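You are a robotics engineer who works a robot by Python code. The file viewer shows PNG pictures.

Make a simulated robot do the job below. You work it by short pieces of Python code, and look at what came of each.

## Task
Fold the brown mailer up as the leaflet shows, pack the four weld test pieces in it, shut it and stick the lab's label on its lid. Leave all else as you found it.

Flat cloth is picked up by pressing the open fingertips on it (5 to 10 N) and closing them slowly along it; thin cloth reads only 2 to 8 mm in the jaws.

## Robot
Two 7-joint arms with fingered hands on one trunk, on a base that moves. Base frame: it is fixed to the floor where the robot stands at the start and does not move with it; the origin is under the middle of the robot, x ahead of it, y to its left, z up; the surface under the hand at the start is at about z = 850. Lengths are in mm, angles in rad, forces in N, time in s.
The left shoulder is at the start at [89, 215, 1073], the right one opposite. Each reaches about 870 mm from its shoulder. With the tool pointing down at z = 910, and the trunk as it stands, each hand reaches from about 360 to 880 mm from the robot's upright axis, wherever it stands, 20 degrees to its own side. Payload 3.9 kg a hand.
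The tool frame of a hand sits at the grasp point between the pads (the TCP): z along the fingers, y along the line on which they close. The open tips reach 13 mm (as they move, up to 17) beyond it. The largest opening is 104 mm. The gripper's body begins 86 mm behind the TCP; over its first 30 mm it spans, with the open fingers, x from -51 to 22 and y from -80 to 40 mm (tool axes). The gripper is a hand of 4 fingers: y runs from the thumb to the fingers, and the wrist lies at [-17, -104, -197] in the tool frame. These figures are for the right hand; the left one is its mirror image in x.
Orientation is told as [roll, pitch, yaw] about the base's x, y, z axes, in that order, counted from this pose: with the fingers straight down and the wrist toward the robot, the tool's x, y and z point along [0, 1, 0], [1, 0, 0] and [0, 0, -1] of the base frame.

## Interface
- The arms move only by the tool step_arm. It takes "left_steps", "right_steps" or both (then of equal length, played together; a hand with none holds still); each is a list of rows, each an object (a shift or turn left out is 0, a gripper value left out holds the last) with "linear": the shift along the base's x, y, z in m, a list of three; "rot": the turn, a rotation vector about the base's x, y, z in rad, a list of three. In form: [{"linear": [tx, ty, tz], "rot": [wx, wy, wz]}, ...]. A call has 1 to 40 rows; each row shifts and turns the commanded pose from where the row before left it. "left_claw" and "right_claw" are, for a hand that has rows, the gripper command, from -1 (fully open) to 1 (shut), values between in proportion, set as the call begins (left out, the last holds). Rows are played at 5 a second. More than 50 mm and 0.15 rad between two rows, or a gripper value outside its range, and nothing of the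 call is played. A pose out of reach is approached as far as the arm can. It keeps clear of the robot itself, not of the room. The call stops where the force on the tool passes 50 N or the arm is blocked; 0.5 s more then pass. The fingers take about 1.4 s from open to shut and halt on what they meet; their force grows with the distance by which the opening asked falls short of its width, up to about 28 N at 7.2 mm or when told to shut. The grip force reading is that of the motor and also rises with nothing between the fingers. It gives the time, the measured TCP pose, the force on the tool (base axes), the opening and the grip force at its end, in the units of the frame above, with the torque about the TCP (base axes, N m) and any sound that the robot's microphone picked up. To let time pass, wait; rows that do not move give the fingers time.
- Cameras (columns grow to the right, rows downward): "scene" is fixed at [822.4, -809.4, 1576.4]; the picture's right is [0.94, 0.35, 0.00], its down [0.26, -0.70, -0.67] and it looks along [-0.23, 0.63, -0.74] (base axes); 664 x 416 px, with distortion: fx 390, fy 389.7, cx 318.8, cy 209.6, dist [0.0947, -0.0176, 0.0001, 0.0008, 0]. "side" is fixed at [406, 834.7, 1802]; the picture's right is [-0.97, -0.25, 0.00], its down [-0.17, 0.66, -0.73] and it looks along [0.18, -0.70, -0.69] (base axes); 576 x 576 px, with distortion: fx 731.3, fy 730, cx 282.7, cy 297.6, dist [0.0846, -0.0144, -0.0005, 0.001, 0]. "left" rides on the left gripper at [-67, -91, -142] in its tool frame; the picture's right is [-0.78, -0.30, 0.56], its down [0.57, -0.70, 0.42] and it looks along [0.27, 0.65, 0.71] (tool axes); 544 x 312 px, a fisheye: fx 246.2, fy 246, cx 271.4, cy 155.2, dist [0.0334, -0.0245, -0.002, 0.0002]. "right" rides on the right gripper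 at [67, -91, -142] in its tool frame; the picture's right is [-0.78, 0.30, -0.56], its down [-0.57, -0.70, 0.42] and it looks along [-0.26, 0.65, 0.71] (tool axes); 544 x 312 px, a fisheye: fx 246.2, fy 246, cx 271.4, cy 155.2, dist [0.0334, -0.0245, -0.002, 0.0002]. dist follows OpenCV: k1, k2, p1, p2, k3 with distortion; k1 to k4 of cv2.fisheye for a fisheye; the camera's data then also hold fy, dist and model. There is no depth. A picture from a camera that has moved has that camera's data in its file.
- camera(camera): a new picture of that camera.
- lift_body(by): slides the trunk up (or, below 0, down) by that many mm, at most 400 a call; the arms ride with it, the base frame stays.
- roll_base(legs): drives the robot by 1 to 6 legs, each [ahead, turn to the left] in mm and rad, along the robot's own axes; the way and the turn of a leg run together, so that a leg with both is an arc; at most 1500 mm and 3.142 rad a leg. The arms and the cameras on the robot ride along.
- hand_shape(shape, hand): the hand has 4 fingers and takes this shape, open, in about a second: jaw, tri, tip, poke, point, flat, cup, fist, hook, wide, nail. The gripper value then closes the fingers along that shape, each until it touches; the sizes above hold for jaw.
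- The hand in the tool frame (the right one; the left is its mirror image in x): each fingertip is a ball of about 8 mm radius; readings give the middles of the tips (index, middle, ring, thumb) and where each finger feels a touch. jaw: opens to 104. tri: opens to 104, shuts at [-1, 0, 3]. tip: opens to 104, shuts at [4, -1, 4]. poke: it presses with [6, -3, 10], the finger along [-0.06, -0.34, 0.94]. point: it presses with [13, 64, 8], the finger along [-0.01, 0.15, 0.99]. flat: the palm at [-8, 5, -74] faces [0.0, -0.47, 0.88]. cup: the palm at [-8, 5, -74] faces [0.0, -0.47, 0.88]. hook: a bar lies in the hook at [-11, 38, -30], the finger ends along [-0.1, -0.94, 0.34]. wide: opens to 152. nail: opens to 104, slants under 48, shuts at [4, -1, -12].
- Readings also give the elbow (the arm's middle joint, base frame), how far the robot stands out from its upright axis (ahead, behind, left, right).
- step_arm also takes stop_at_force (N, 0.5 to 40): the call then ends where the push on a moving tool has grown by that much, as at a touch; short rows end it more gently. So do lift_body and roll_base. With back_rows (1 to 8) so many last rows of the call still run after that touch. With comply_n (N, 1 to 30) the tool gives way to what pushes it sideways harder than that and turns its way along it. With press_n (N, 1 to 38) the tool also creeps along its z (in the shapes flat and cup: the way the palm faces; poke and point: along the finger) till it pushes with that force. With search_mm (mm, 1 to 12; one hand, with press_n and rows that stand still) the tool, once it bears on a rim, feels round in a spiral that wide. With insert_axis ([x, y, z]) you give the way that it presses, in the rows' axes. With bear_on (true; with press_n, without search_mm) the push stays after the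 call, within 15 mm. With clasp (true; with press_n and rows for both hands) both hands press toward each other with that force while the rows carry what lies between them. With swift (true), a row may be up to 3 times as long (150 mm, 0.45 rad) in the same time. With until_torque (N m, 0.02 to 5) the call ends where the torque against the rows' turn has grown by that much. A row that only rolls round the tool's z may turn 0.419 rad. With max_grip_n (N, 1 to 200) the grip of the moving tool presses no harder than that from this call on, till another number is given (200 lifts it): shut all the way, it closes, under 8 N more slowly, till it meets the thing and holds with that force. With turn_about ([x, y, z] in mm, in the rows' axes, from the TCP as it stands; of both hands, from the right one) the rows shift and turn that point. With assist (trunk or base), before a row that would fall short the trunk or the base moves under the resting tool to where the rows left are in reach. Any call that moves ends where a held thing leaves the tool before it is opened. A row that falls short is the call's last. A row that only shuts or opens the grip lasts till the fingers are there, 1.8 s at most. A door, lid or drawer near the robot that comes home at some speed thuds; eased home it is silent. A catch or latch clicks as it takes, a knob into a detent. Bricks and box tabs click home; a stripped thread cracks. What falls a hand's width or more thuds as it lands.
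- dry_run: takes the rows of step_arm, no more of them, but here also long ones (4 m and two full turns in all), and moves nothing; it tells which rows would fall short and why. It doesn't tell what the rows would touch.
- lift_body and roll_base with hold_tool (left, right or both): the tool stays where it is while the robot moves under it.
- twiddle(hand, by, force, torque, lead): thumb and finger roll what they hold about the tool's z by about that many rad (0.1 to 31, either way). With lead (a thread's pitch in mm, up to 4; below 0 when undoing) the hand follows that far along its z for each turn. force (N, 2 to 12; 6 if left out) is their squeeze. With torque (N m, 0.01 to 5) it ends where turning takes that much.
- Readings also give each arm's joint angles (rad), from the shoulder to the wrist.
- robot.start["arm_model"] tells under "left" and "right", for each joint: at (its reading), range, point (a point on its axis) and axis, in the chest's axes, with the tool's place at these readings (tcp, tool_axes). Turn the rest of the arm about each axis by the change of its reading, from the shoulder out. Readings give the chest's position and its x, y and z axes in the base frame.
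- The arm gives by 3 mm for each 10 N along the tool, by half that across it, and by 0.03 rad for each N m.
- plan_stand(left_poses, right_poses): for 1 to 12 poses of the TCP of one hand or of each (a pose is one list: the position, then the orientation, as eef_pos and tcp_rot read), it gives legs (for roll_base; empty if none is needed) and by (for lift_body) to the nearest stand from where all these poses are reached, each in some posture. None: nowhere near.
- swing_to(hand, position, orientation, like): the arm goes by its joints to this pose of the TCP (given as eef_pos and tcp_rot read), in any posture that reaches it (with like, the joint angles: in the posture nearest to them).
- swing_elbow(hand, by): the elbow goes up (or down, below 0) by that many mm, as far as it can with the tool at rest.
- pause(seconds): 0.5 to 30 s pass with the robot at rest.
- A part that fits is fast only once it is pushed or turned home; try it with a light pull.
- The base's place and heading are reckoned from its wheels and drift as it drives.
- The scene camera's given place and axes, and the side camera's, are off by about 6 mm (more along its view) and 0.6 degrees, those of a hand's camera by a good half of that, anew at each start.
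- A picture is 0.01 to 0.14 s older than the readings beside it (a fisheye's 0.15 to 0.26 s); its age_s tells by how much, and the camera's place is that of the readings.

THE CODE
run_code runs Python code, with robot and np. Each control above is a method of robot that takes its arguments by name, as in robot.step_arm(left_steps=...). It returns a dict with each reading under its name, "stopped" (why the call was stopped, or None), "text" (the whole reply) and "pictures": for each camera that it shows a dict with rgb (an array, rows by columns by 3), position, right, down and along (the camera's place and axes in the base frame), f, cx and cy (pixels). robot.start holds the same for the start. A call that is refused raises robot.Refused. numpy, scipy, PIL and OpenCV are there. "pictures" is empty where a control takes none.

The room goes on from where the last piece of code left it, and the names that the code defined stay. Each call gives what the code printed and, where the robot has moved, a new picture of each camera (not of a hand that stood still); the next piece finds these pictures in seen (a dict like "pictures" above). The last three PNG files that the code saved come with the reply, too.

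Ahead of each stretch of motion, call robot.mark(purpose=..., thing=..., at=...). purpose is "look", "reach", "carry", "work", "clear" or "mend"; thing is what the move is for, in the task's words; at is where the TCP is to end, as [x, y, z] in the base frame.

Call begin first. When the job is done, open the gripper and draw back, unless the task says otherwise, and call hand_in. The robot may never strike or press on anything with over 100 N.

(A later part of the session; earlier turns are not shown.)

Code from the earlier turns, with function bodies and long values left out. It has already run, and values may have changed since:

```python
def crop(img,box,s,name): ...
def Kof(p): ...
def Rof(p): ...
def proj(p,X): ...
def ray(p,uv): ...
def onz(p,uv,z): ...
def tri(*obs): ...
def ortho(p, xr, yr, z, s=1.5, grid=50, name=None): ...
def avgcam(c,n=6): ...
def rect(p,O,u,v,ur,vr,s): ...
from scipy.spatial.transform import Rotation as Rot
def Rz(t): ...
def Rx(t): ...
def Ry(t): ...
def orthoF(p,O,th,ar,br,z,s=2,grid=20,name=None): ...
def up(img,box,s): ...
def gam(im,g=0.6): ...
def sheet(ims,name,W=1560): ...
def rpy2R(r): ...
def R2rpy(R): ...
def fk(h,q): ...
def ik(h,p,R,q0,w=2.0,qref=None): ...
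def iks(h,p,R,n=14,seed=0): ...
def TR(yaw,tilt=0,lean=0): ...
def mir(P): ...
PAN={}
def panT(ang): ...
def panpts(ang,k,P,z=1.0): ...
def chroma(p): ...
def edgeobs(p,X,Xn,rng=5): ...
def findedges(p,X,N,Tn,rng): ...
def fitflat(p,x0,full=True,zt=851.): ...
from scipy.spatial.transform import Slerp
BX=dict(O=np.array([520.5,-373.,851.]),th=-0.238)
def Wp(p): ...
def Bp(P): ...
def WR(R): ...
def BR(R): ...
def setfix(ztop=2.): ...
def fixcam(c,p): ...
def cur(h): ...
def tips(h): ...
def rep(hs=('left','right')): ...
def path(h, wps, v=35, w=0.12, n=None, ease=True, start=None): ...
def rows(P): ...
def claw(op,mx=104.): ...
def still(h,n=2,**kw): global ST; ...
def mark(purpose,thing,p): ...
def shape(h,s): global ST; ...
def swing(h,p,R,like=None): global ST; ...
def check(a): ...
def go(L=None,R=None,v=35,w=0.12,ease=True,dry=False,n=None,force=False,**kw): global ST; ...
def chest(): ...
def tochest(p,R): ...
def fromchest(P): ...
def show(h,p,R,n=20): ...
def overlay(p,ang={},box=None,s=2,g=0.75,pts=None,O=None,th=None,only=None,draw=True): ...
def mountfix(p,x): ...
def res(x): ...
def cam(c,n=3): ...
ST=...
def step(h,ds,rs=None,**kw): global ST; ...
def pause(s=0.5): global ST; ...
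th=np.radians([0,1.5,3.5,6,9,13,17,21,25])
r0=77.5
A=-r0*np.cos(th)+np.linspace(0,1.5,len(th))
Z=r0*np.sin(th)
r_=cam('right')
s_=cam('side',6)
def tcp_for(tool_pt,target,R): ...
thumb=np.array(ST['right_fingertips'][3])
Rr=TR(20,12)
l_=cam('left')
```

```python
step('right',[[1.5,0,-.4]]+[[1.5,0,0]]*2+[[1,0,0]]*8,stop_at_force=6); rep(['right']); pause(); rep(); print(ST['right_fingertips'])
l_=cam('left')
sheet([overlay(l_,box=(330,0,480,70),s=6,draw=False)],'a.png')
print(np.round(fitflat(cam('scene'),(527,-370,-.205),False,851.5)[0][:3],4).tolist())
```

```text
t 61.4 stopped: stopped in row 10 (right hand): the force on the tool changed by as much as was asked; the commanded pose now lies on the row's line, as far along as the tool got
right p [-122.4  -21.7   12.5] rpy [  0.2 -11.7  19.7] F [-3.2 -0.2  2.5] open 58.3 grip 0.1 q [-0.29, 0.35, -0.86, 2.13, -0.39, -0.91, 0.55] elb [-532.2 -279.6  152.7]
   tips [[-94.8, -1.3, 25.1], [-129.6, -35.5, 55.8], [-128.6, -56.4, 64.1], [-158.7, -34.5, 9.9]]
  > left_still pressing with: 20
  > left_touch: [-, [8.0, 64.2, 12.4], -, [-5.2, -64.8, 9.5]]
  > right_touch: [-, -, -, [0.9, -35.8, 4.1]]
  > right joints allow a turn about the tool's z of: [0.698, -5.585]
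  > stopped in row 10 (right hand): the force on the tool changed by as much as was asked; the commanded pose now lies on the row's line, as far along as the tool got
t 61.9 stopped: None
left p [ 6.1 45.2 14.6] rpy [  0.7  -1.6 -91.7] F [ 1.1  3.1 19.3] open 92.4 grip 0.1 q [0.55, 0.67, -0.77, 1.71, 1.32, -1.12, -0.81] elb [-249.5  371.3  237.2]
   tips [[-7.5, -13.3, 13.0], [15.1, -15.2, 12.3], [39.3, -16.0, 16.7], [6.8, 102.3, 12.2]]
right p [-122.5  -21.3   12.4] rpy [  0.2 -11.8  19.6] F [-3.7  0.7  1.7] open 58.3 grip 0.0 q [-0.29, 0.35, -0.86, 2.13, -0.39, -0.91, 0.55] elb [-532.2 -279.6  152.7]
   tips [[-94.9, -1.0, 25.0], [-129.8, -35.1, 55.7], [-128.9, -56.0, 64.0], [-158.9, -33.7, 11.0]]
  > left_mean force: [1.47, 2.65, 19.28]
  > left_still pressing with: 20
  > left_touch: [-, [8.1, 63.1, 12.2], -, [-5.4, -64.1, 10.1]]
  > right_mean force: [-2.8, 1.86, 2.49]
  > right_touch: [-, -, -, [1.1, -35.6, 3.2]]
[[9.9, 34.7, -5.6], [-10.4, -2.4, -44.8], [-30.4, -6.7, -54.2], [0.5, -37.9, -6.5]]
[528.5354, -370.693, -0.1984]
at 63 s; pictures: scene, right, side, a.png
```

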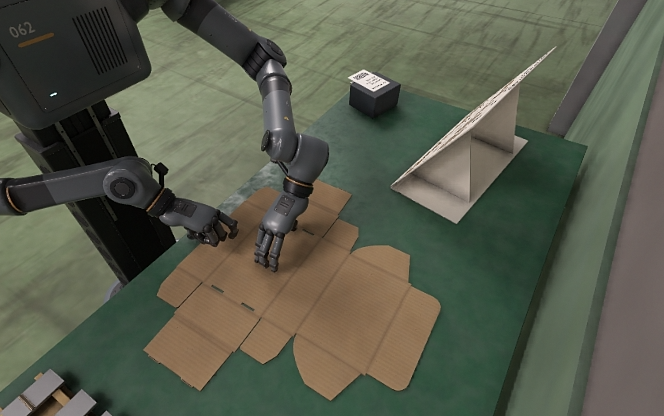

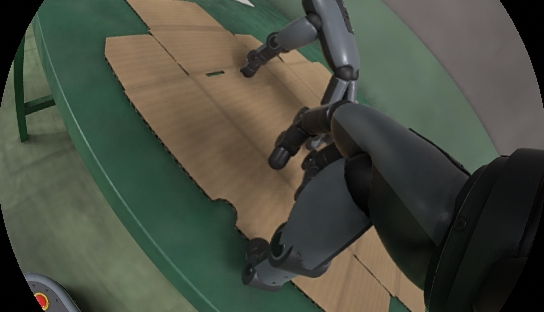

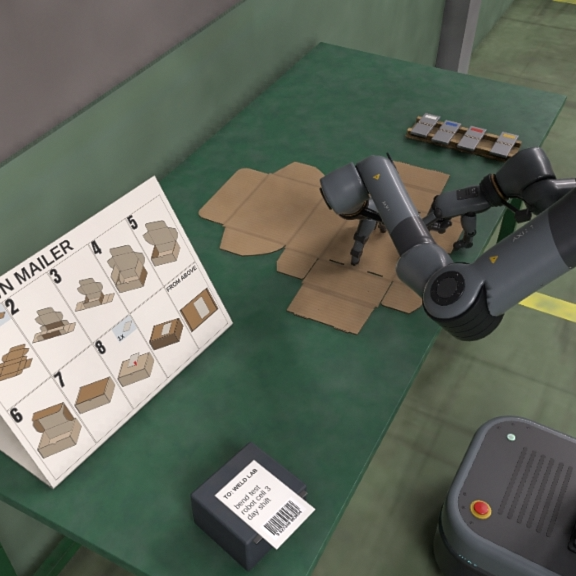

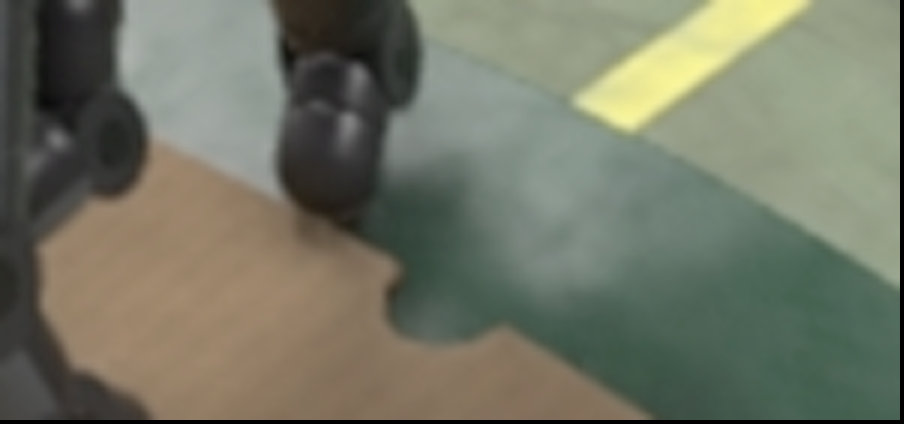

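```python
mark('work','brown mailer',[-119,-21,20])
step('right',[[1.2,0,.3],[.7,0,1],[.5,0,1.5],[.4,0,2],[.4,0,3],[0,0,0],[0,0,0]]); rep(); print(ST['right_fingertips'])
l_=cam('left');r_=cam('right')
sheet([overlay(l_,box=(330,0,544,160),s=4),overlay(r_,box=(90,20,340,312),s=2)],'a.png')
print(np.round(fitflat(cam('scene'),(527,-370,-.205),False,851.5)[0][:3],4).tolist())
```

```text
t 64.5 stopped: None
left p [ 6.2 44.8 14.6] rpy [  0.7  -1.4 -91.5] F [ 0.8  1.7 18.4] open 93.9 grip 0.0 q [0.55, 0.67, -0.77, 1.71, 1.31, -1.11, -0.8] elb [-249.5  371.3  237.2]
   tips [[-7.3, -13.7, 12.8], [15.4, -15.5, 12.1], [39.5, -16.3, 16.5], [6.7, 101.9, 12.4]]
right p [-121.3  -20.7   16.3] rpy [  0.1 -11.7  19.5] F [-7.  -0.  -0.9] open 58.5 grip 0.0 q [-0.29, 0.34, -0.86, 2.14, -0.38, -0.93, 0.54] elb [-529.7 -282.   149.4]
   tips [[-93.7, -0.4, 28.8], [-128.6, -34.4, 59.7], [-127.6, -55.3, 68.0], [-158.8, -33.8, 14.6]]
  > left_mean force: [1.24, 1.35, 18.9]
  > left_still pressing with: 20
  > left_touch: [-, [8.2, 62.7, 11.6], -, [-4.4, -64.1, 9.2]]
  > right_mean force: [-5.62, 1.18, -1.03]
  > right_touch: [-, -, -, [-4.1, -36.2, 3.4]]
  > right joints allow a turn about the tool's z of: [0.698, -5.585]
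[[9.9, 34.7, -5.6], [-10.4, -2.4, -44.8], [-30.4, -6.7, -54.2], [0.2, -39.2, -6.4]]
[529.4258, -370.9991, -0.1934]
at 66 s; pictures: scene, right, side, a.png
```

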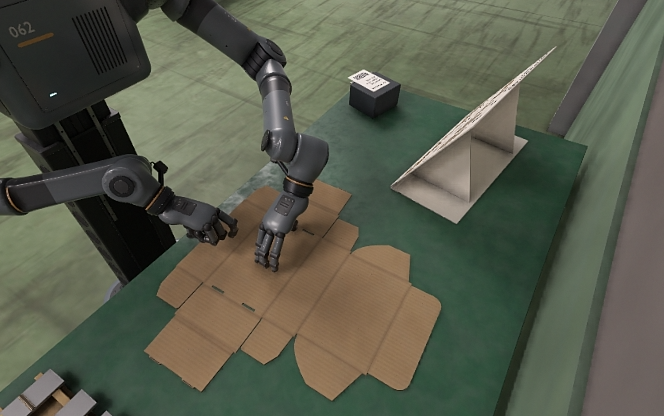

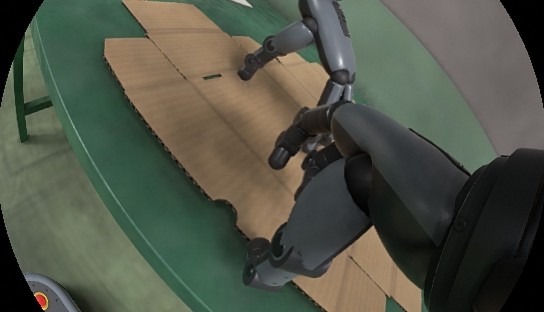

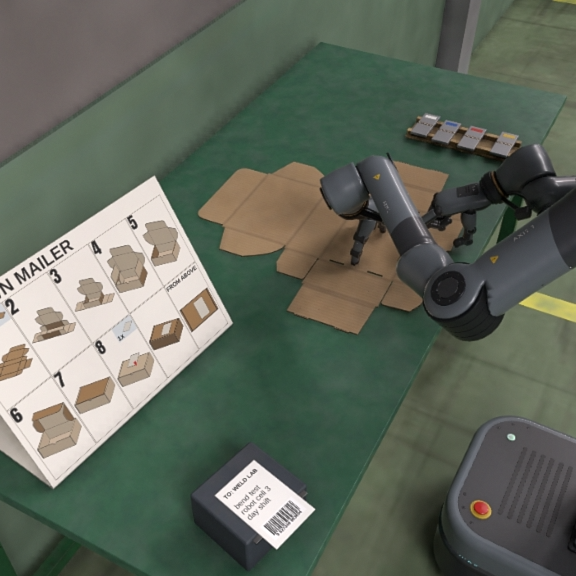

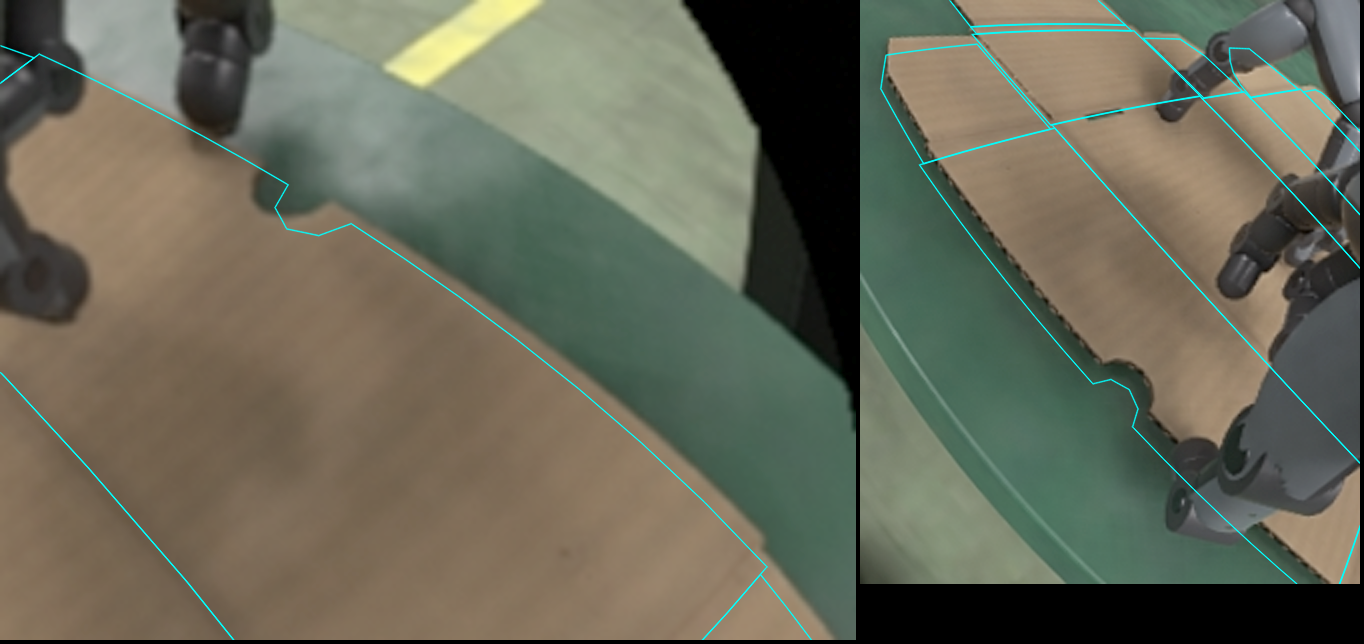

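```python
def refit(cams=('scene',),verbose=True):
    xs=[]
    for c in cams:
        x,n,sd,_=fitflat(cam(c),(BX['O'][0],BX['O'][1],BX['th']),False,851.7); xs.append(x[:3])
        if verbose: print(c,np.round(x[:3],4).tolist(),n,round(sd,2))
    x=np.mean(xs,0); BX.update(O=np.array([x[0],x[1],BX['O'][2]]),th=x[2])
BX.update(O=np.array([529.4,-371,849.8]),th=-0.194)
mark('work','brown mailer',[-108,-21,51])
th=np.radians([3.5,6,9,13,17,21,25.5,30]); r0=77.5
A=-r0*np.cos(th)+np.linspace(0,2,len(th)); Z=r0*np.sin(th)
step('right',np.c_[np.diff(A),0*np.diff(A),np.diff(Z)].tolist()+[[0,0,0]]*2); rep(); print(ST['right_fingertips'])
l_=cam('left');r_=cam('right');s_=cam('side')
sheet([overlay(l_,{'F':30},box=(300,0,544,160),s=3,pts=tips('right')),overlay(r_,{'F':30},box=(60,0,340,312),s=2,pts=tips('right')),overlay(s_,{'F':30},box=(400,185,510,320),s=4)],'a.png')
```

```text
t 67.9 stopped: None
left p [ 6.2 45.2 13.7] rpy [  0.7  -1.7 -92.2] F [ 1.   2.4 20. ] open 92.8 grip 0.1 q [0.54, 0.67, -0.77, 1.71, 1.32, -1.11, -0.81] elb [-248.5  375.7  235.9]
   tips [[-8.1, -13.1, 12.2], [14.6, -15.2, 11.5], [38.7, -16.2, 15.9], [7.4, 102.3, 11.2]]
right p [-109.   -19.    53.8] rpy [  0.1 -12.   19.2] F [-0.5  0.4 -0.1] open 57.7 grip 0.1 q [-0.22, 0.33, -0.85, 2.21, -0.32, -1.04, 0.49] elb [-520.2 -272.8  145.8]
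   tips [[-81.3, 1.2, 66.5], [-116.5, -32.7, 97.1], [-115.8, -53.6, 105.4], [-144.8, -30.7, 53.1]]
  > left_mean force: [1.09, 1.71, 19.79]
  > left_still pressing with: 20
  > left_touch: [-, [8.2, 63.8, 13.2], -, [-5.8, -64.3, 9.3]]
  > right_mean force: [-0.05, 0.08, 0.1]
  > right joints allow a turn about the tool's z of: [0.698, -5.76]
[[9.9, 34.7, -5.6], [-10.4, -2.4, -44.8], [-30.4, -6.7, -54.2], [0.7, -37.0, -7.1]]
at 69 s; pictures: scene, right, side, a.png
```

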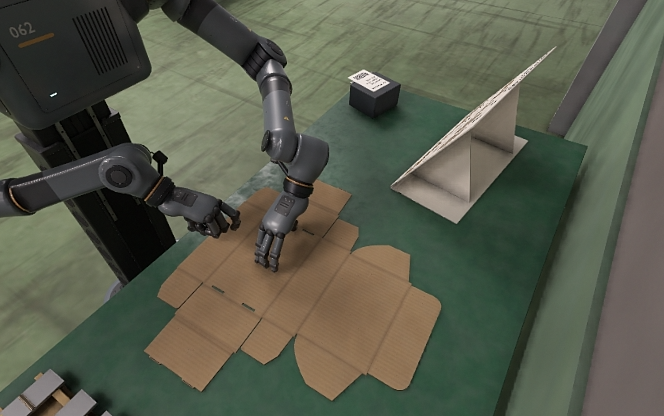

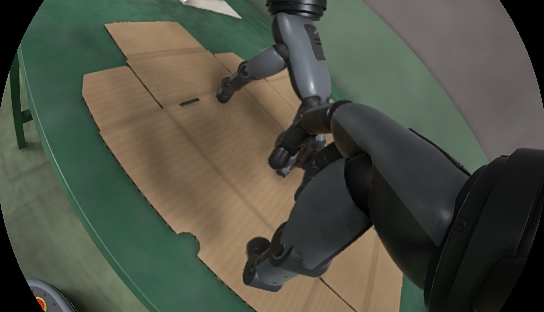

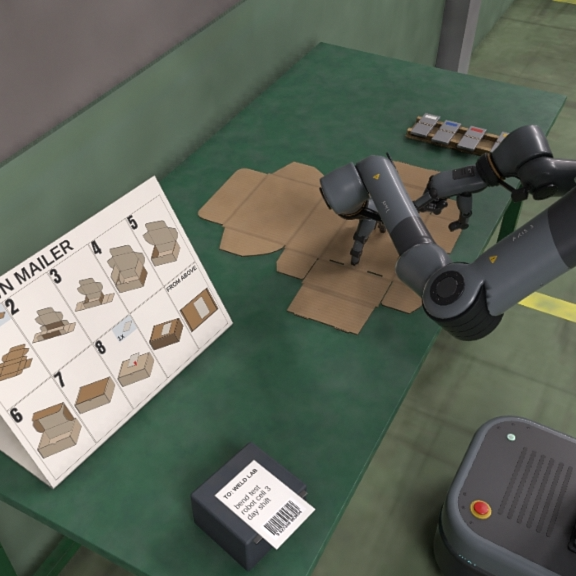

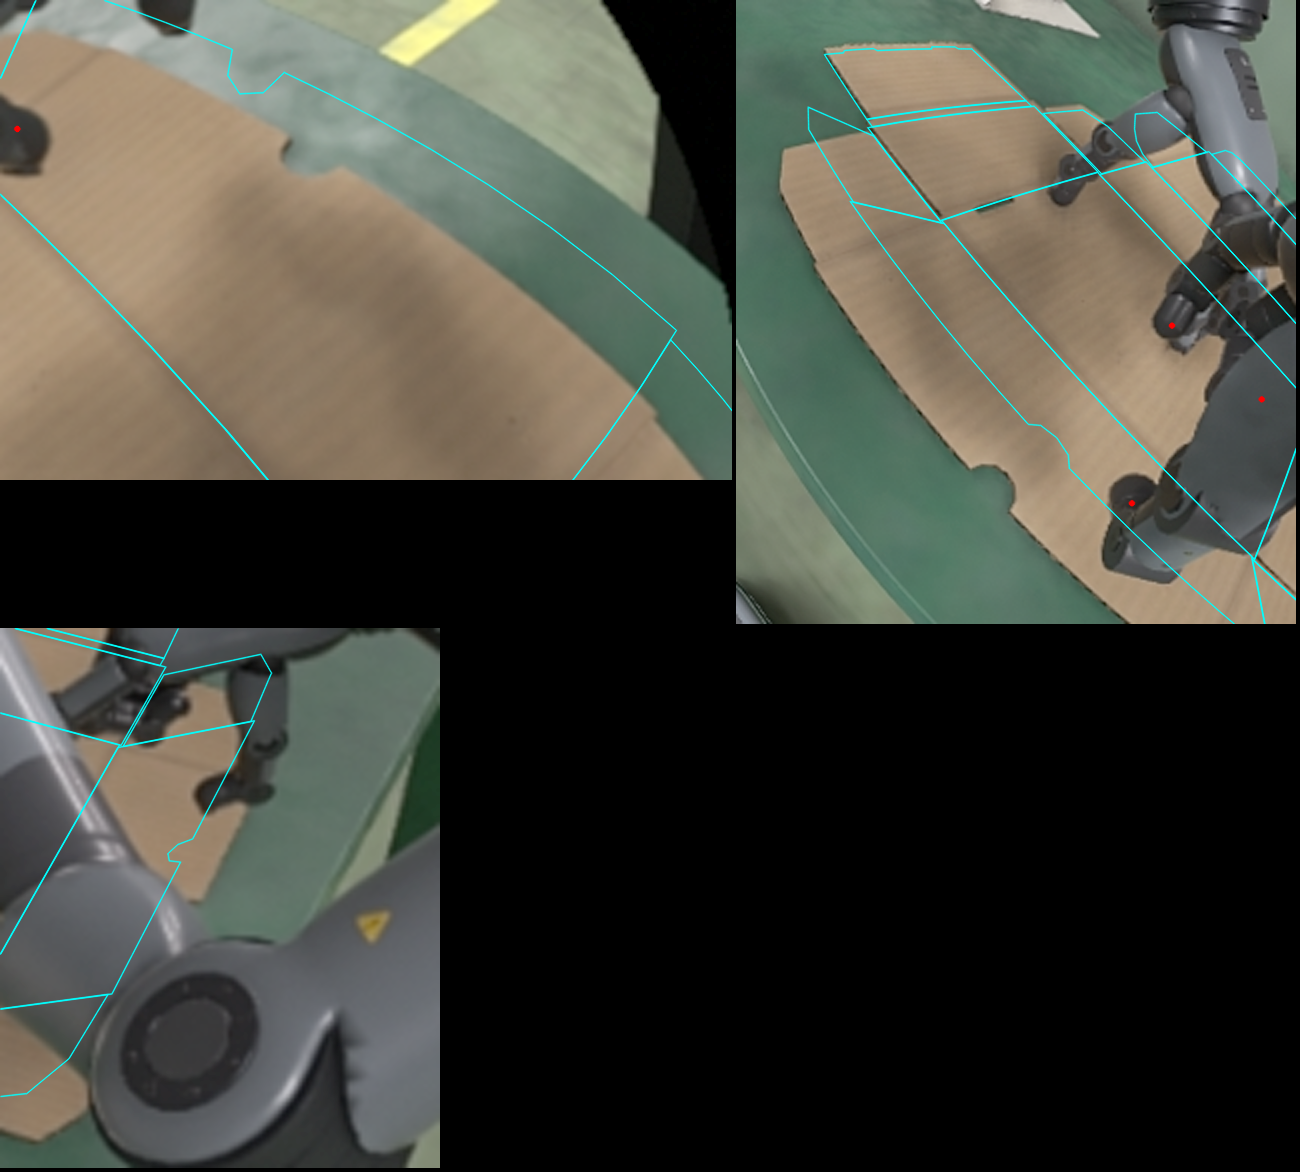

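```python
refit(('scene','side'))
l_=cam('left',5);r_=cam('right',5)
def outline(k,step=4,skip=None):
    poly=np.array(PAN[k][3],float); c=poly.mean(0); P=[];N=[]
    for p,q in zip(poly,np.roll(poly,-1,0)):
        L=np.linalg.norm(q-p)
        if L<12: continue
        t=(q-p)/L;n=np.array([-t[1],t[0]]); n=n*np.sign(n@((p+q)/2-c))
        for s_ in np.arange(4,L-3,step): P.append(p+t*s_);N.append(n)
    return np.array(P),np.array(N)
for p,nm in((l_,'left'),(r_,'right'),(cam('scene'),'scene')):
  for k in('F','eFL','eFR','IL','IR'):
    P,N=outline(k); X=Wp(np.c_[P,np.full(len(P),1.9)]); Nw=np.c_[N,0*N[:,0]]@Rz(BX['th']).T; Tw=np.cross([0,0,1],Nw)
    ok,tg,n=findedges(p,X,Nw,Tw,6)
    if ok.sum()>5:
        e=np.sum((tg-proj(p,X))*n,1)[ok]; dz=np.sum((proj(p,X+[0,0,1])-proj(p,X))*n,1)[ok]
        print(nm,k,ok.sum(),'mean px',e.mean().round(2),'px/mm z',dz.mean().round(2),'dz',((e@dz)/(dz@dz)).round(1))
sheet([overlay(l_,box=(300,0,544,200),s=3),overlay(r_,box=(60,0,340,312),s=2)],'a.png')
```

```text
scene [529.5383, -371.2442, -0.1928] 346 0.17
side [529.7408, -371.6121, -0.1931] 264 0.17
left F 46 mean px -0.28 px/mm z 0.63 dz -0.3
left IR 39 mean px 0.1 px/mm z 0.49 dz 0.2
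right F 39 mean px -1.24 px/mm z -0.55 dz 2.3
right eFL 29 mean px 1.62 px/mm z 0.12 dz 4.5
right IL 61 mean px 1.29 px/mm z 0.24 dz 3.0
right IR 16 mean px 0.48 px/mm z 0.53 dz 0.9
scene F 23 mean px 0.14 px/mm z 0.26 dz 0.5
scene eFL 24 mean px 0.2 px/mm z 0.24 dz 0.8
scene eFR 29 mean px 0.05 px/mm z 0.08 dz 0.3
scene IL 36 mean px 0.04 px/mm z 0.08 dz 0.4
scene IR 62 mean px -0.04 px/mm z -0.02 dz 0.4
at 73 s; pictures: a.png
```

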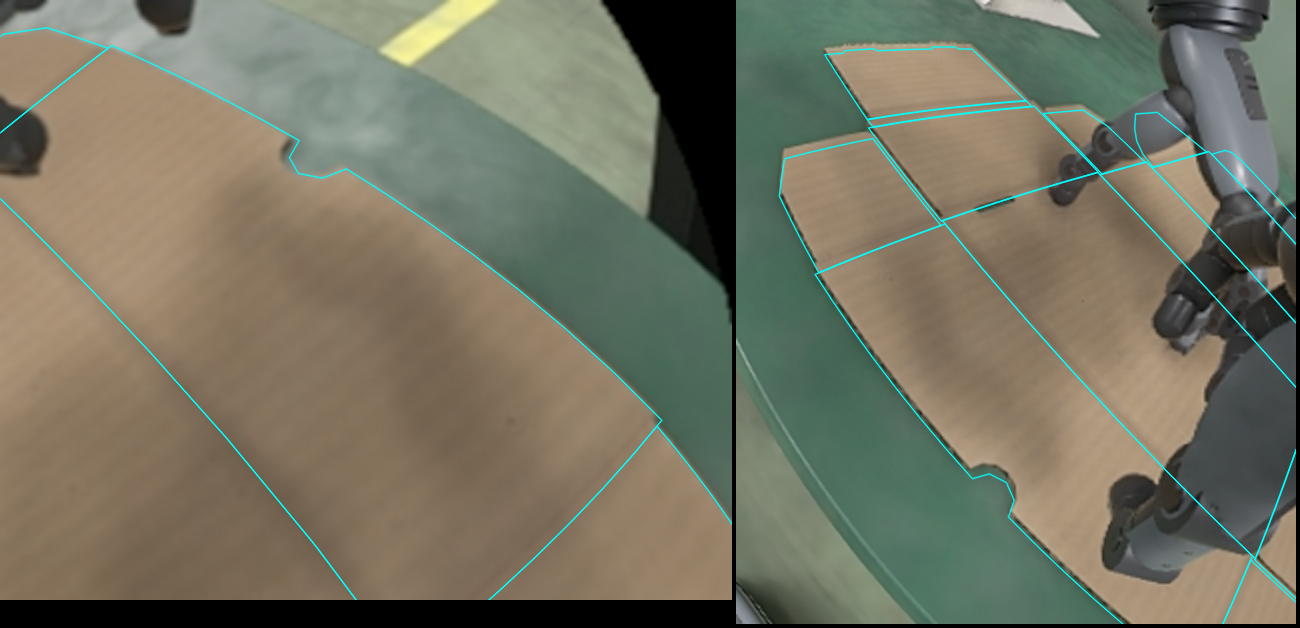

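```python
def orthoB(p,ar,br,z,s=2,grid=20,name=None): return orthoF(p,BX['O'],BX['th'],ar,br,BX['O'][2]+z,s,grid,name)
sheet([orthoB(r_,(-260,-100),(-200,300),0,3),orthoB(l_,(-260,-100),(-200,300),0,3),orthoB(cam('scene'),(-260,-100),(-500,500),0,1.5)],'a.png')
```

```text
at 75 s; pictures: a.png
```

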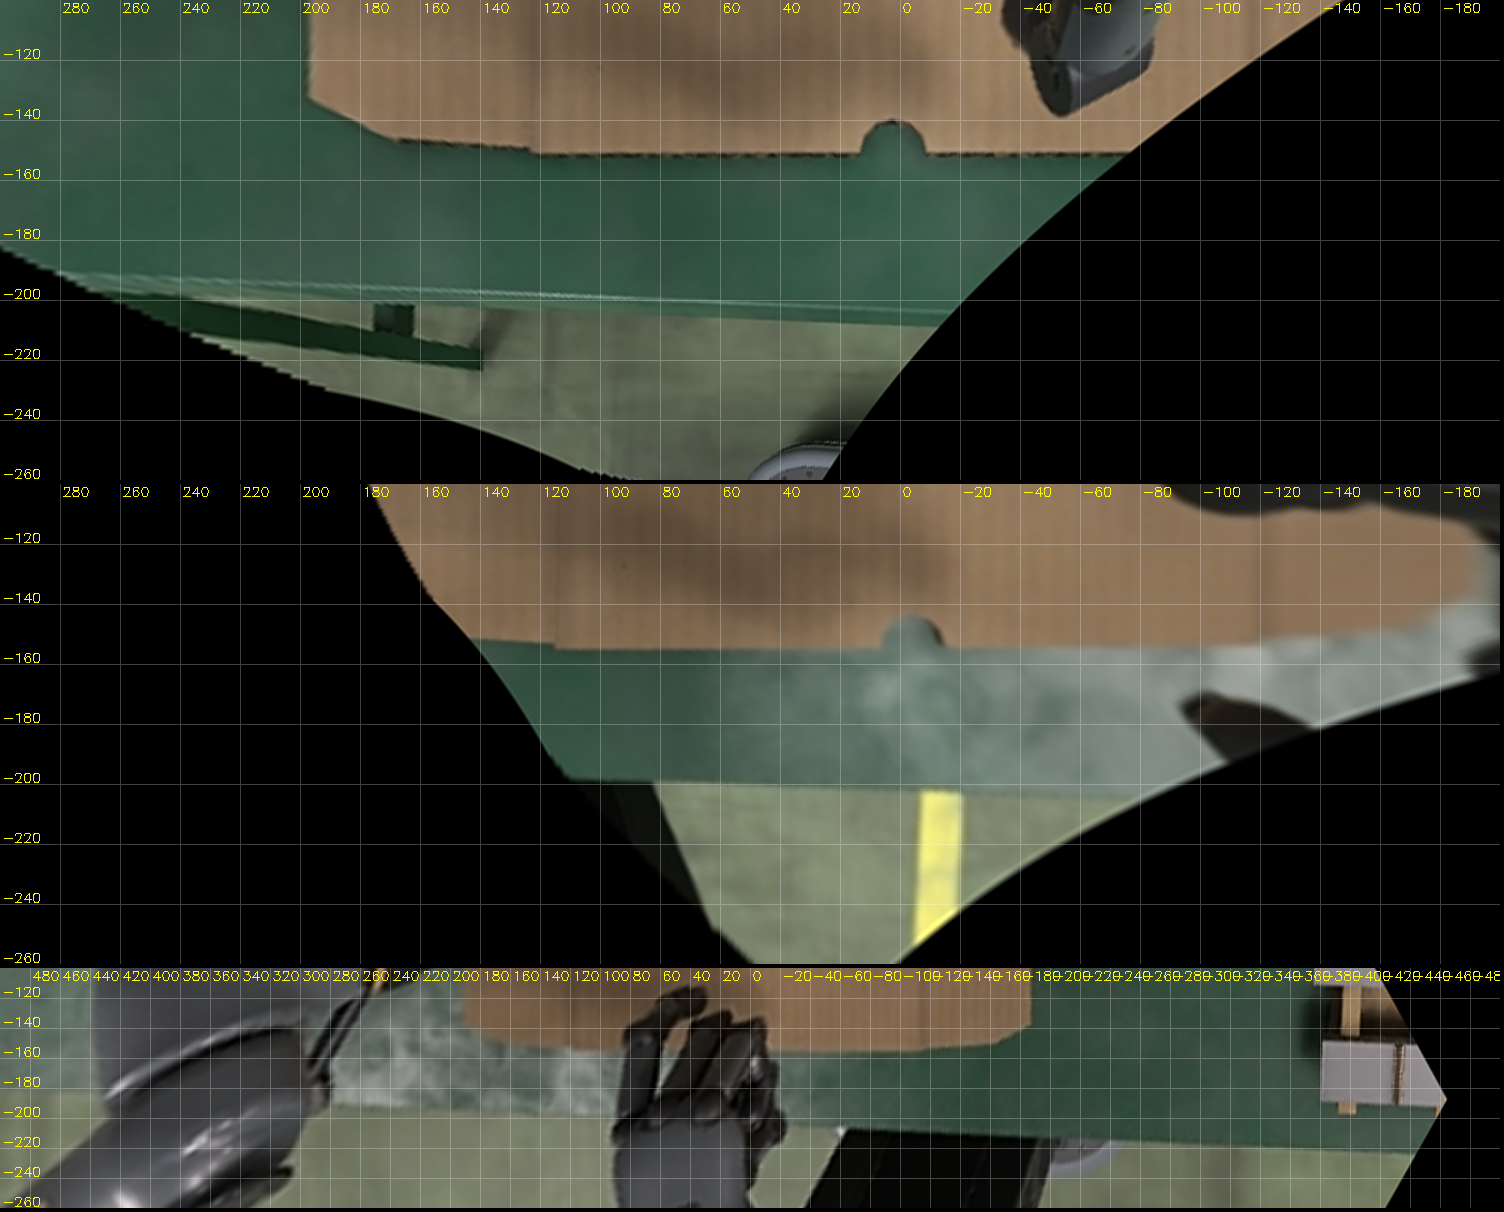

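```python
TE=dict(E=Wp([-203,0,0]),th=-0.236)
lp_old=cur('left')
BXold=dict(BX)
BX.update(O=TE['E']+Rz(TE['th'])@[124,0,0],th=TE['th'])
print(BX,cur('left')[0],cur('right')[0],lp_old[0])
Rr=TR(28,26); thumb=np.array([0.4,-38.3,-5.9])
wr=[(tcp_for(thumb,[-135,-60,35],TR(25,20)),TR(25,20)),(tcp_for(thumb,[-149,-75,-15],Rr),Rr)]
go(R=wr,dry=True,v=20)
for q in iks('right',*tochest(*wr[-1])): print(np.round(q,2))
```

```text
{'O': array([ 451. , -361.5,  849.8]), 'th': -0.236} [82.8 54.6 13.7] [-29.6 -14.4  53.8] [ 5.9 45.6 13.7]
9 ['every row is in reach']
[-0.9  0.1 -0.3  2.1 -2.   0.4  1.7]
[-0.8  0.4 -0.7  2.2 -0.5 -0.2  0.4]
[ 0.3  1.1 -1.4  2.4  2.5  0.9 -1.6]
at 77 s; pictures: scene, side
```

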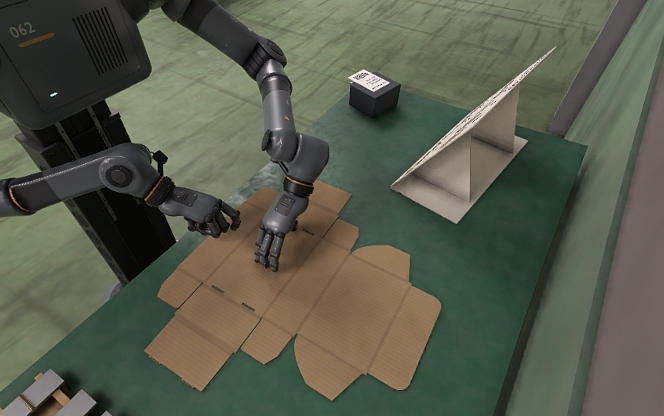

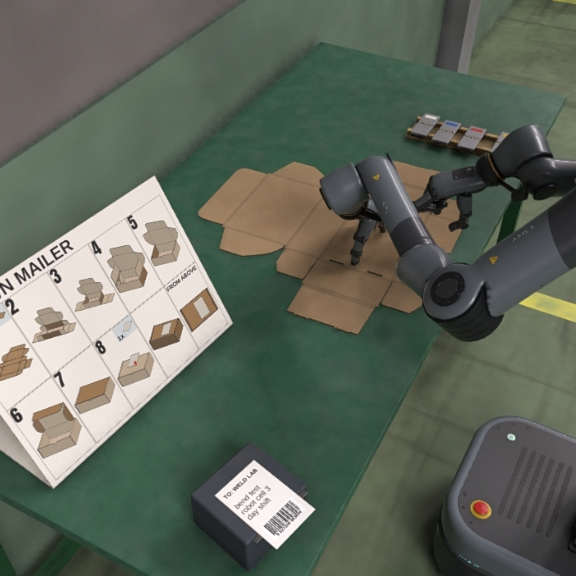

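```python
wr[-1]=(tcp_for(thumb,[-149,-75,-13.5],Rr),Rr)
mark('reach','brown mailer',wr[-1][0])
go(R=wr,v=20); rep(['right'])
mark('carry','brown mailer',lp_old[0])
go(L=[(lp_old[0],lp_old[1])],v=10,press_n=10,bear_on=True); pause(); rep()
refit(('scene','side')); rep(['right'])
l_=cam('left');r_=cam('right');s_=cam('side')
sheet([overlay(l_,box=(300,0,544,160),s=3,pts=tips('right')),overlay(r_,box=(60,0,340,312),s=2,pts=tips('right')),overlay(s_,box=(400,185,540,320),s=4)],'a.png')
```

```text
t 79.2 stopped: None
right p [-115.8  -58.5   -3.5] rpy [  0.1 -25.8  28. ] F [ 0.3 -0.2  1. ] open 57.7 grip 0.1 q [-0.71, 0.49, -0.71, 2.15, -0.62, -0.24, 0.59] elb [-561.8 -309.8  217.7]
   tips [[-95.0, -36.3, 16.6], [-130.0, -77.9, 35.8], [-127.7, -99.3, 42.4], [-148.3, -75.0, -13.2]]
  > left_still pressing with: 20
  > left_touch: [-, [8.0, 62.6, 13.2], -, [-3.7, -64.5, 9.3]]
  > right joints allow a turn about the tool's z of: [0.349, -3.316]
t 82.5 stopped: None
left p [ 5.  45.7 13.8] rpy [  0.6  -1.7 -92.4] F [ 3.3  1.  10.2] open 93.7 grip 0.1 q [0.39, 0.76, -0.8, 1.99, 1.21, -1.09, -0.7] elb [-228.   401.3  228.9]
   tips [[-9.4, -12.6, 12.3], [13.2, -14.8, 11.6], [37.4, -15.8, 15.9], [6.0, 102.7, 11.4]]
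right p [-115.8  -59.9   -5.4] rpy [  0.2 -25.7  28. ] F [-0.   0.1 -0.3] open 57.7 grip 0.0 q [-0.71, 0.49, -0.71, 2.15, -0.62, -0.24, 0.59] elb [-561.8 -309.8  217.7]
   tips [[-94.9, -37.7, 14.7], [-129.9, -79.4, 33.9], [-127.5, -100.8, 40.4], [-148.2, -76.4, -15.1]]
  > left_mean force: [3.68, -0.43, 11.13]
  > left_still pressing with: 10
  > left_touch: [-, [7.7, 63.1, 12.0], -, [-3.8, -63.6, 8.9]]
  > right_mean force: [0.19, -0.04, 0.42]
scene [440.302, -351.9932, -0.2517] 16 0.61
side [472.2677, -358.038, -0.3199] 28 0.77
t 82.5 stopped: None
right p [-115.9  -73.3   -5.4] rpy [  0.2 -25.7  30.8] F [-0.   0.1 -0.3] open 57.7 grip 0.0 q [-0.71, 0.49, -0.71, 2.15, -0.62, -0.24, 0.59] elb [-549.  -345.   217.7]
   tips [[-96.2, -50.1, 14.7], [-129.0, -93.5, 33.9], [-125.6, -114.7, 40.4], [-147.5, -91.4, -15.1]]
  > left_mean force: [3.68, -0.43, 11.13]
  > left_still pressing with: 10
  > left_touch: [-, [7.7, 63.1, 12.0], -, [-3.8, -63.6, 8.9]]
  > right_mean force: [0.19, -0.04, 0.42]
at 84 s; pictures: scene, right, left, side, a.png
```

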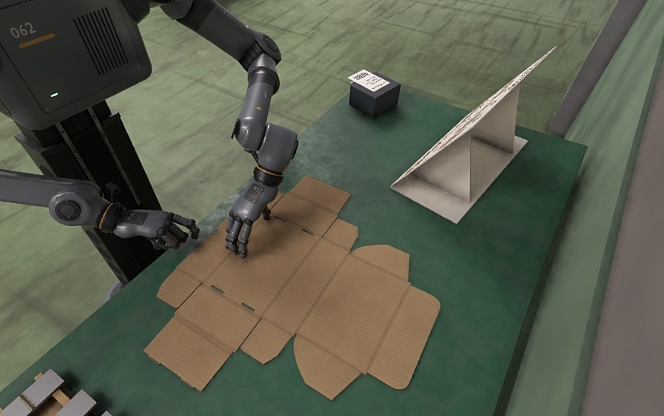

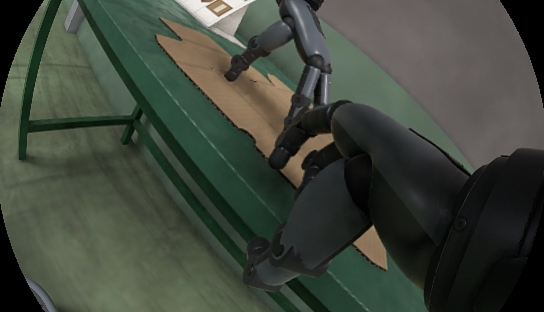

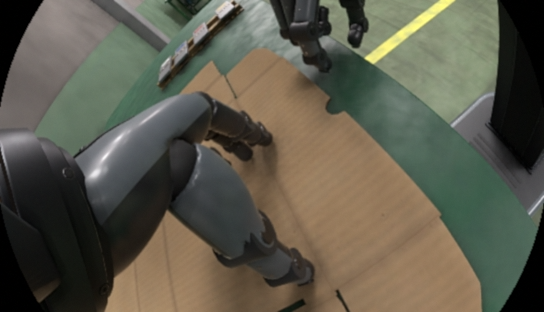

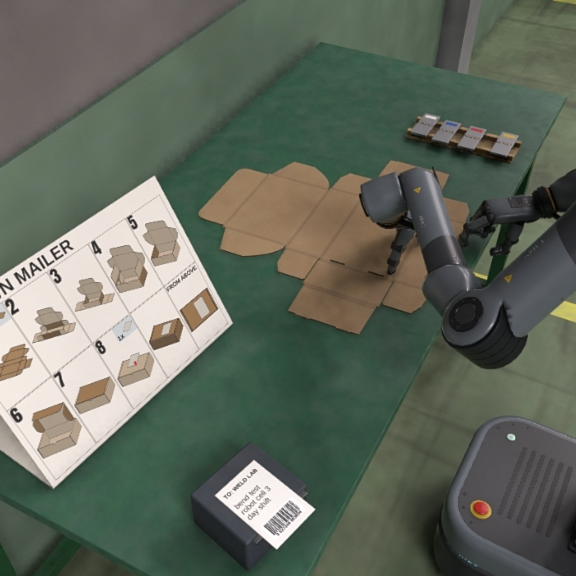

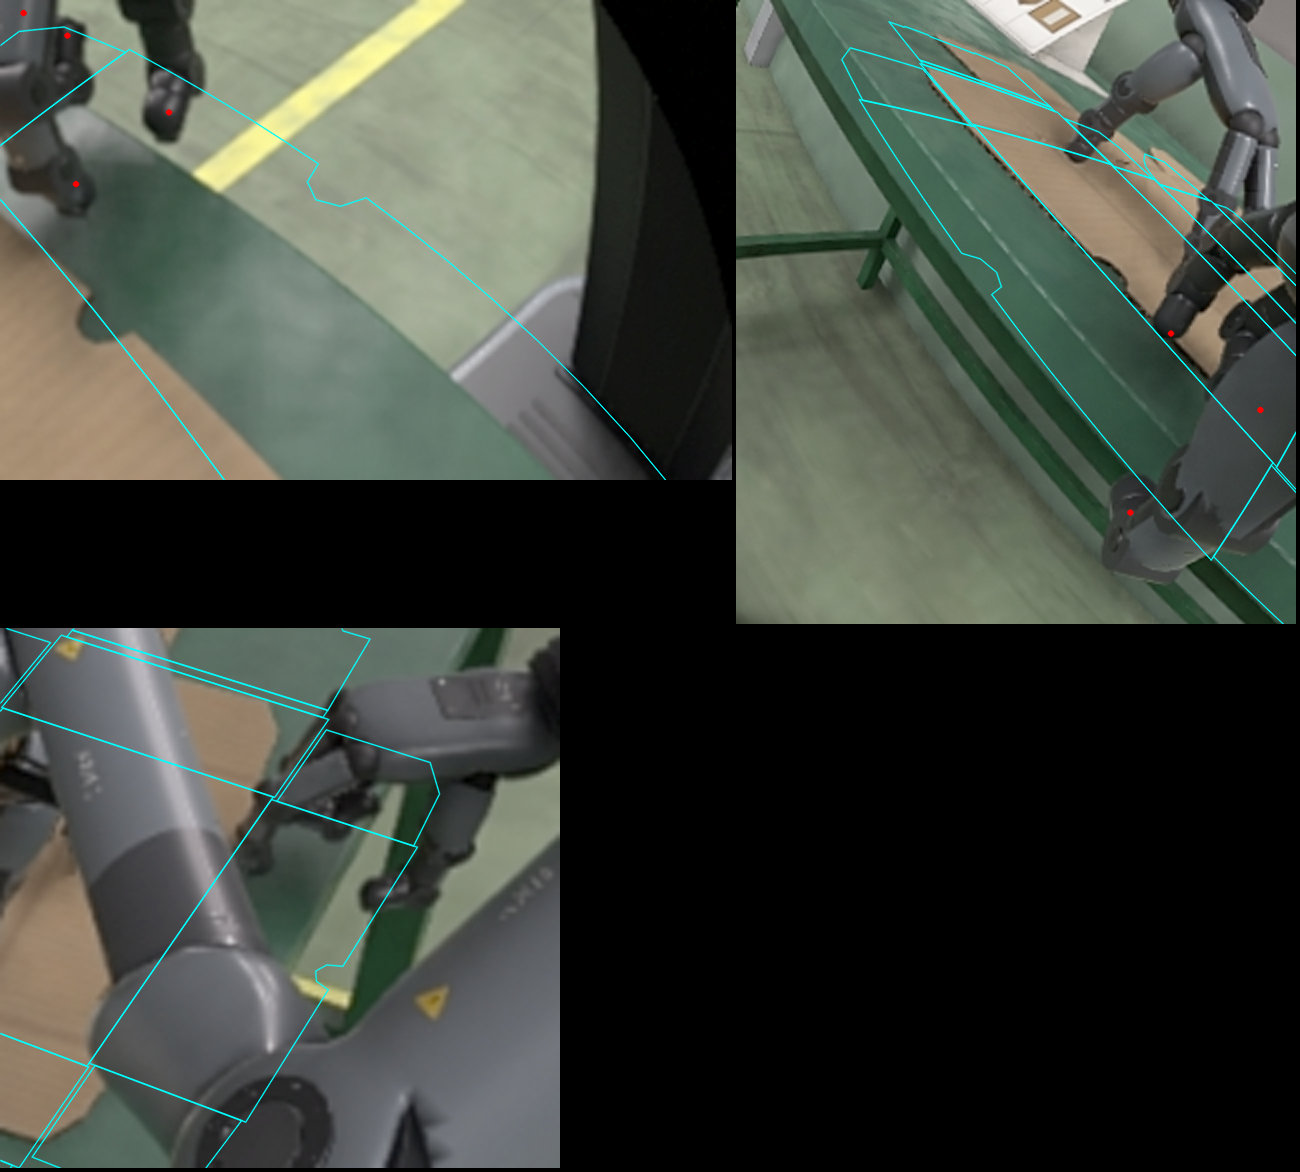

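```python
BXnew=dict(O=TE['E']+Rz(TE['th'])@[124,0,0],th=TE['th'])
BX.update(BXold); refit(('scene','side'))
mark('mend','brown mailer',[22,70,8])
go(L=[([-50,50,32],TR(-90)),([22,70,30],TR(-90))],v=25)
shape('left','wide'); rep(['left']); print(ST['left_fingertips'])
```

```text
scene [528.1009, -371.2248, -0.191] 339 0.18
side [528.2525, -371.7878, -0.1911] 314 0.17
t 89.3 stopped: None
left p [20.1 70.3 25.4] rpy [ -0.5   0.5 -90. ] F [0.6 0.3 0.1] open 137.1 grip 0.1 q [0.56, 0.71, -0.74, 1.7, 1.34, -1.16, -0.78] elb [-242.1  384.5  248. ]
   tips [[4.9, -12.7, 39.8], [31.0, -9.5, 34.2], [57.3, -10.8, 39.5], [19.6, 142.9, 31.2]]
[[-15.4, 82.9, -15.0], [10.8, 79.7, -9.6], [37.0, 81.0, -15.2], [-0.6, -72.6, -5.1]]
at 89 s; pictures: scene, left, side
```

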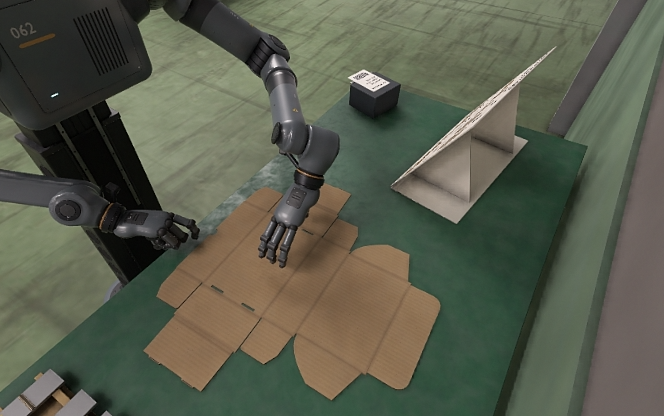

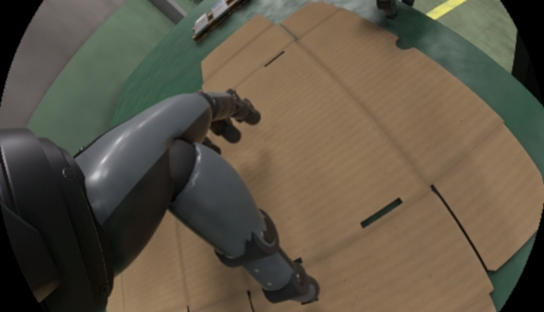

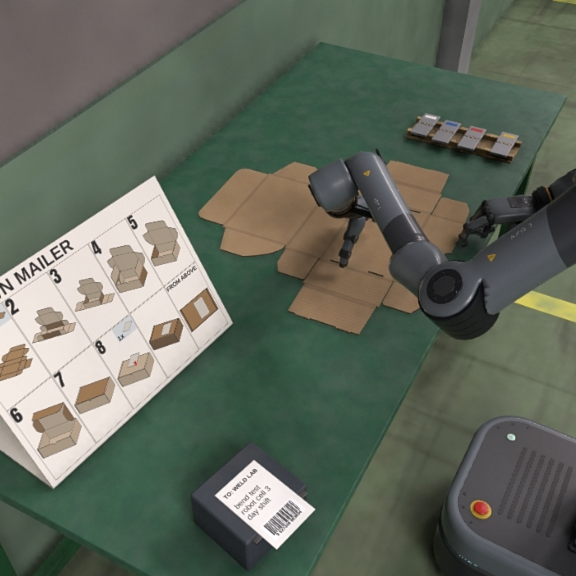

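```python
go(L=[([22,70,18],TR(-90))],v=20); ft=np.array(ST['left_fingertips']); print(ft,ST['left_opening'])
d=ft[1]-ft[3]; tl=np.degrees(np.arctan2(d[2],d[1])); print('tilt',tl)
Rl=TR(-90,tl); zt=(Rl@ft[1])[2]; print(zt)
go(L=[([22,70,10.5-zt+2],Rl)],v=10)
still('left',5,press_n=10,bear_on=True); rep(['left']); print(ST['left_fingertips'])
```

```text
[[-14.9  83.1 -14.6]
 [ 10.7  83.1 -12.9]
 [ 37.3  83.4 -17.1]
 [  0.1 -83.6 -14.3]] 151.8
tilt 0.4811769977031795
13.59742090319095
t 92.9 stopped: None
left p [22.5 72.4 -3.7] rpy [  0.5  -0.7 -90.2] F [0.1 0.3 9.6] open 151.8 grip 0.0 q [0.54, 0.68, -0.75, 1.64, 1.33, -1.1, -0.85] elb [-246.8  378.4  237. ]
   tips [[7.2, -10.5, 11.8], [33.8, -11.4, 11.5], [59.4, -10.9, 14.7], [22.4, 156.3, 10.3]]
  > left_mean force: [-0.17, 0.11, 6.67]
  > left_still pressing with: 10
  > left_touch: [-, [8.7, 89.1, -6.0], -, [-1.0, -85.0, -8.6]]
  > right_mean force: [-0.17, -0.04, -0.11]
  > left joints allow a turn about the tool's z of: [2.618, -2.443]
[[-14.9, 83.1, -14.6], [11.7, 83.9, -14.1], [37.3, 83.4, -17.1], [-0.2, -83.7, -15.0]]
at 93 s; pictures: scene, left, side
```

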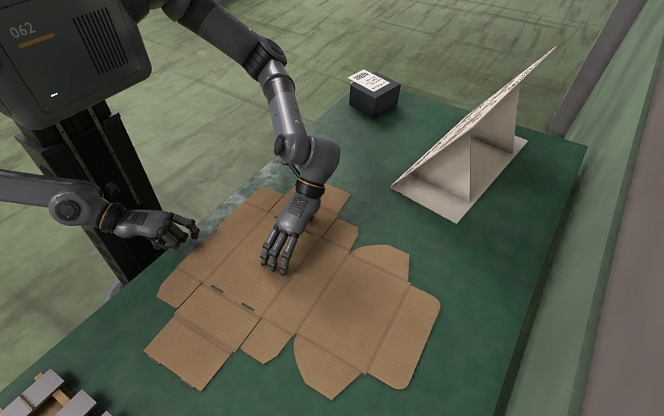

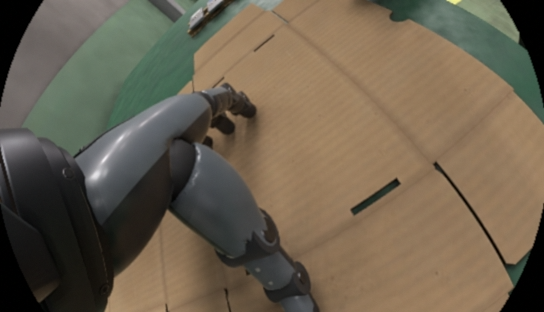

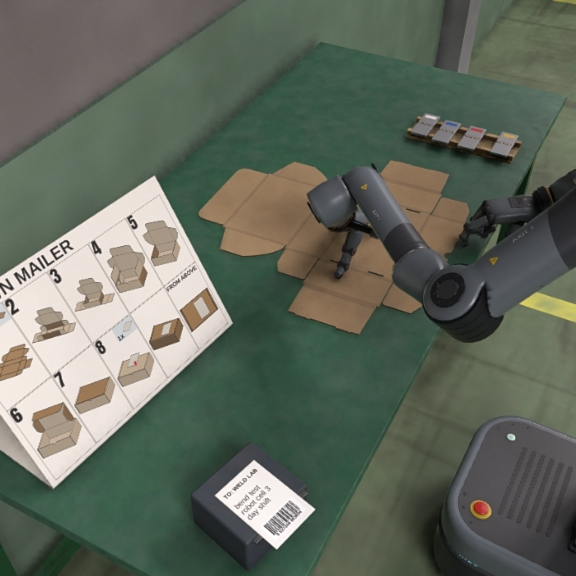

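```python
lp=cur('left'); BX0=dict(BX)
pw=BXnew['O']+Rz(BXnew['th'])@lp[0]; Rw=Rz(BXnew['th'])@lp[1]
tgtp=Bp(pw); tgtR=BR(Rw)
mark('carry','brown mailer',tgtp)
f=0.25; midR=Slerp([0,1],Rot.from_matrix([lp[1],tgtR]))(f).as_matrix()
go(L=[(lp[0]+f*(tgtp-lp[0]),midR)],v=8,press_n=8,bear_on=True,ease=False); rep(['left'])
sc=cam('scene')
for g in(0,f):
    o=BX0['O']+g*(BXnew['O']-BX0['O']); x,n,sd,_=fitflat(sc,(o[0],o[1],BX0['th']+g*(BXnew['th']-BX0['th'])),False,851.7); print(g,o,np.round(x[:3],3).tolist(),n,sd)
```

```text
t 94.0 stopped: None
left p [ 5.3 68.5 -4.8] rpy [  0.5  -0.5 -90.8] F [ 3.7 -0.4  8.3] open 151.9 grip 0.0 q [0.5, 0.7, -0.76, 1.71, 1.31, -1.1, -0.82] elb [-255.6  387.8  234.8]
   tips [[-10.8, -14.3, 10.4], [14.8, -17.0, 10.1], [41.4, -15.3, 13.3], [7.2, 152.1, 9.1]]
  > left_still pressing with: 8
  > left_touch: [-, [10.2, 90.5, -5.7], -, [0.5, -84.5, -7.7]]
  > left joints allow a turn about the tool's z of: [2.618, -2.443]
0 [ 528.2 -371.5  849.8] [522.501, -371.263, -0.174] 357 0.1795842146446383
0.25 [ 508.9 -369.   849.8] [522.501, -371.263, -0.174] 357 0.1795841599709382
at 94 s; pictures: scene, left, side
```

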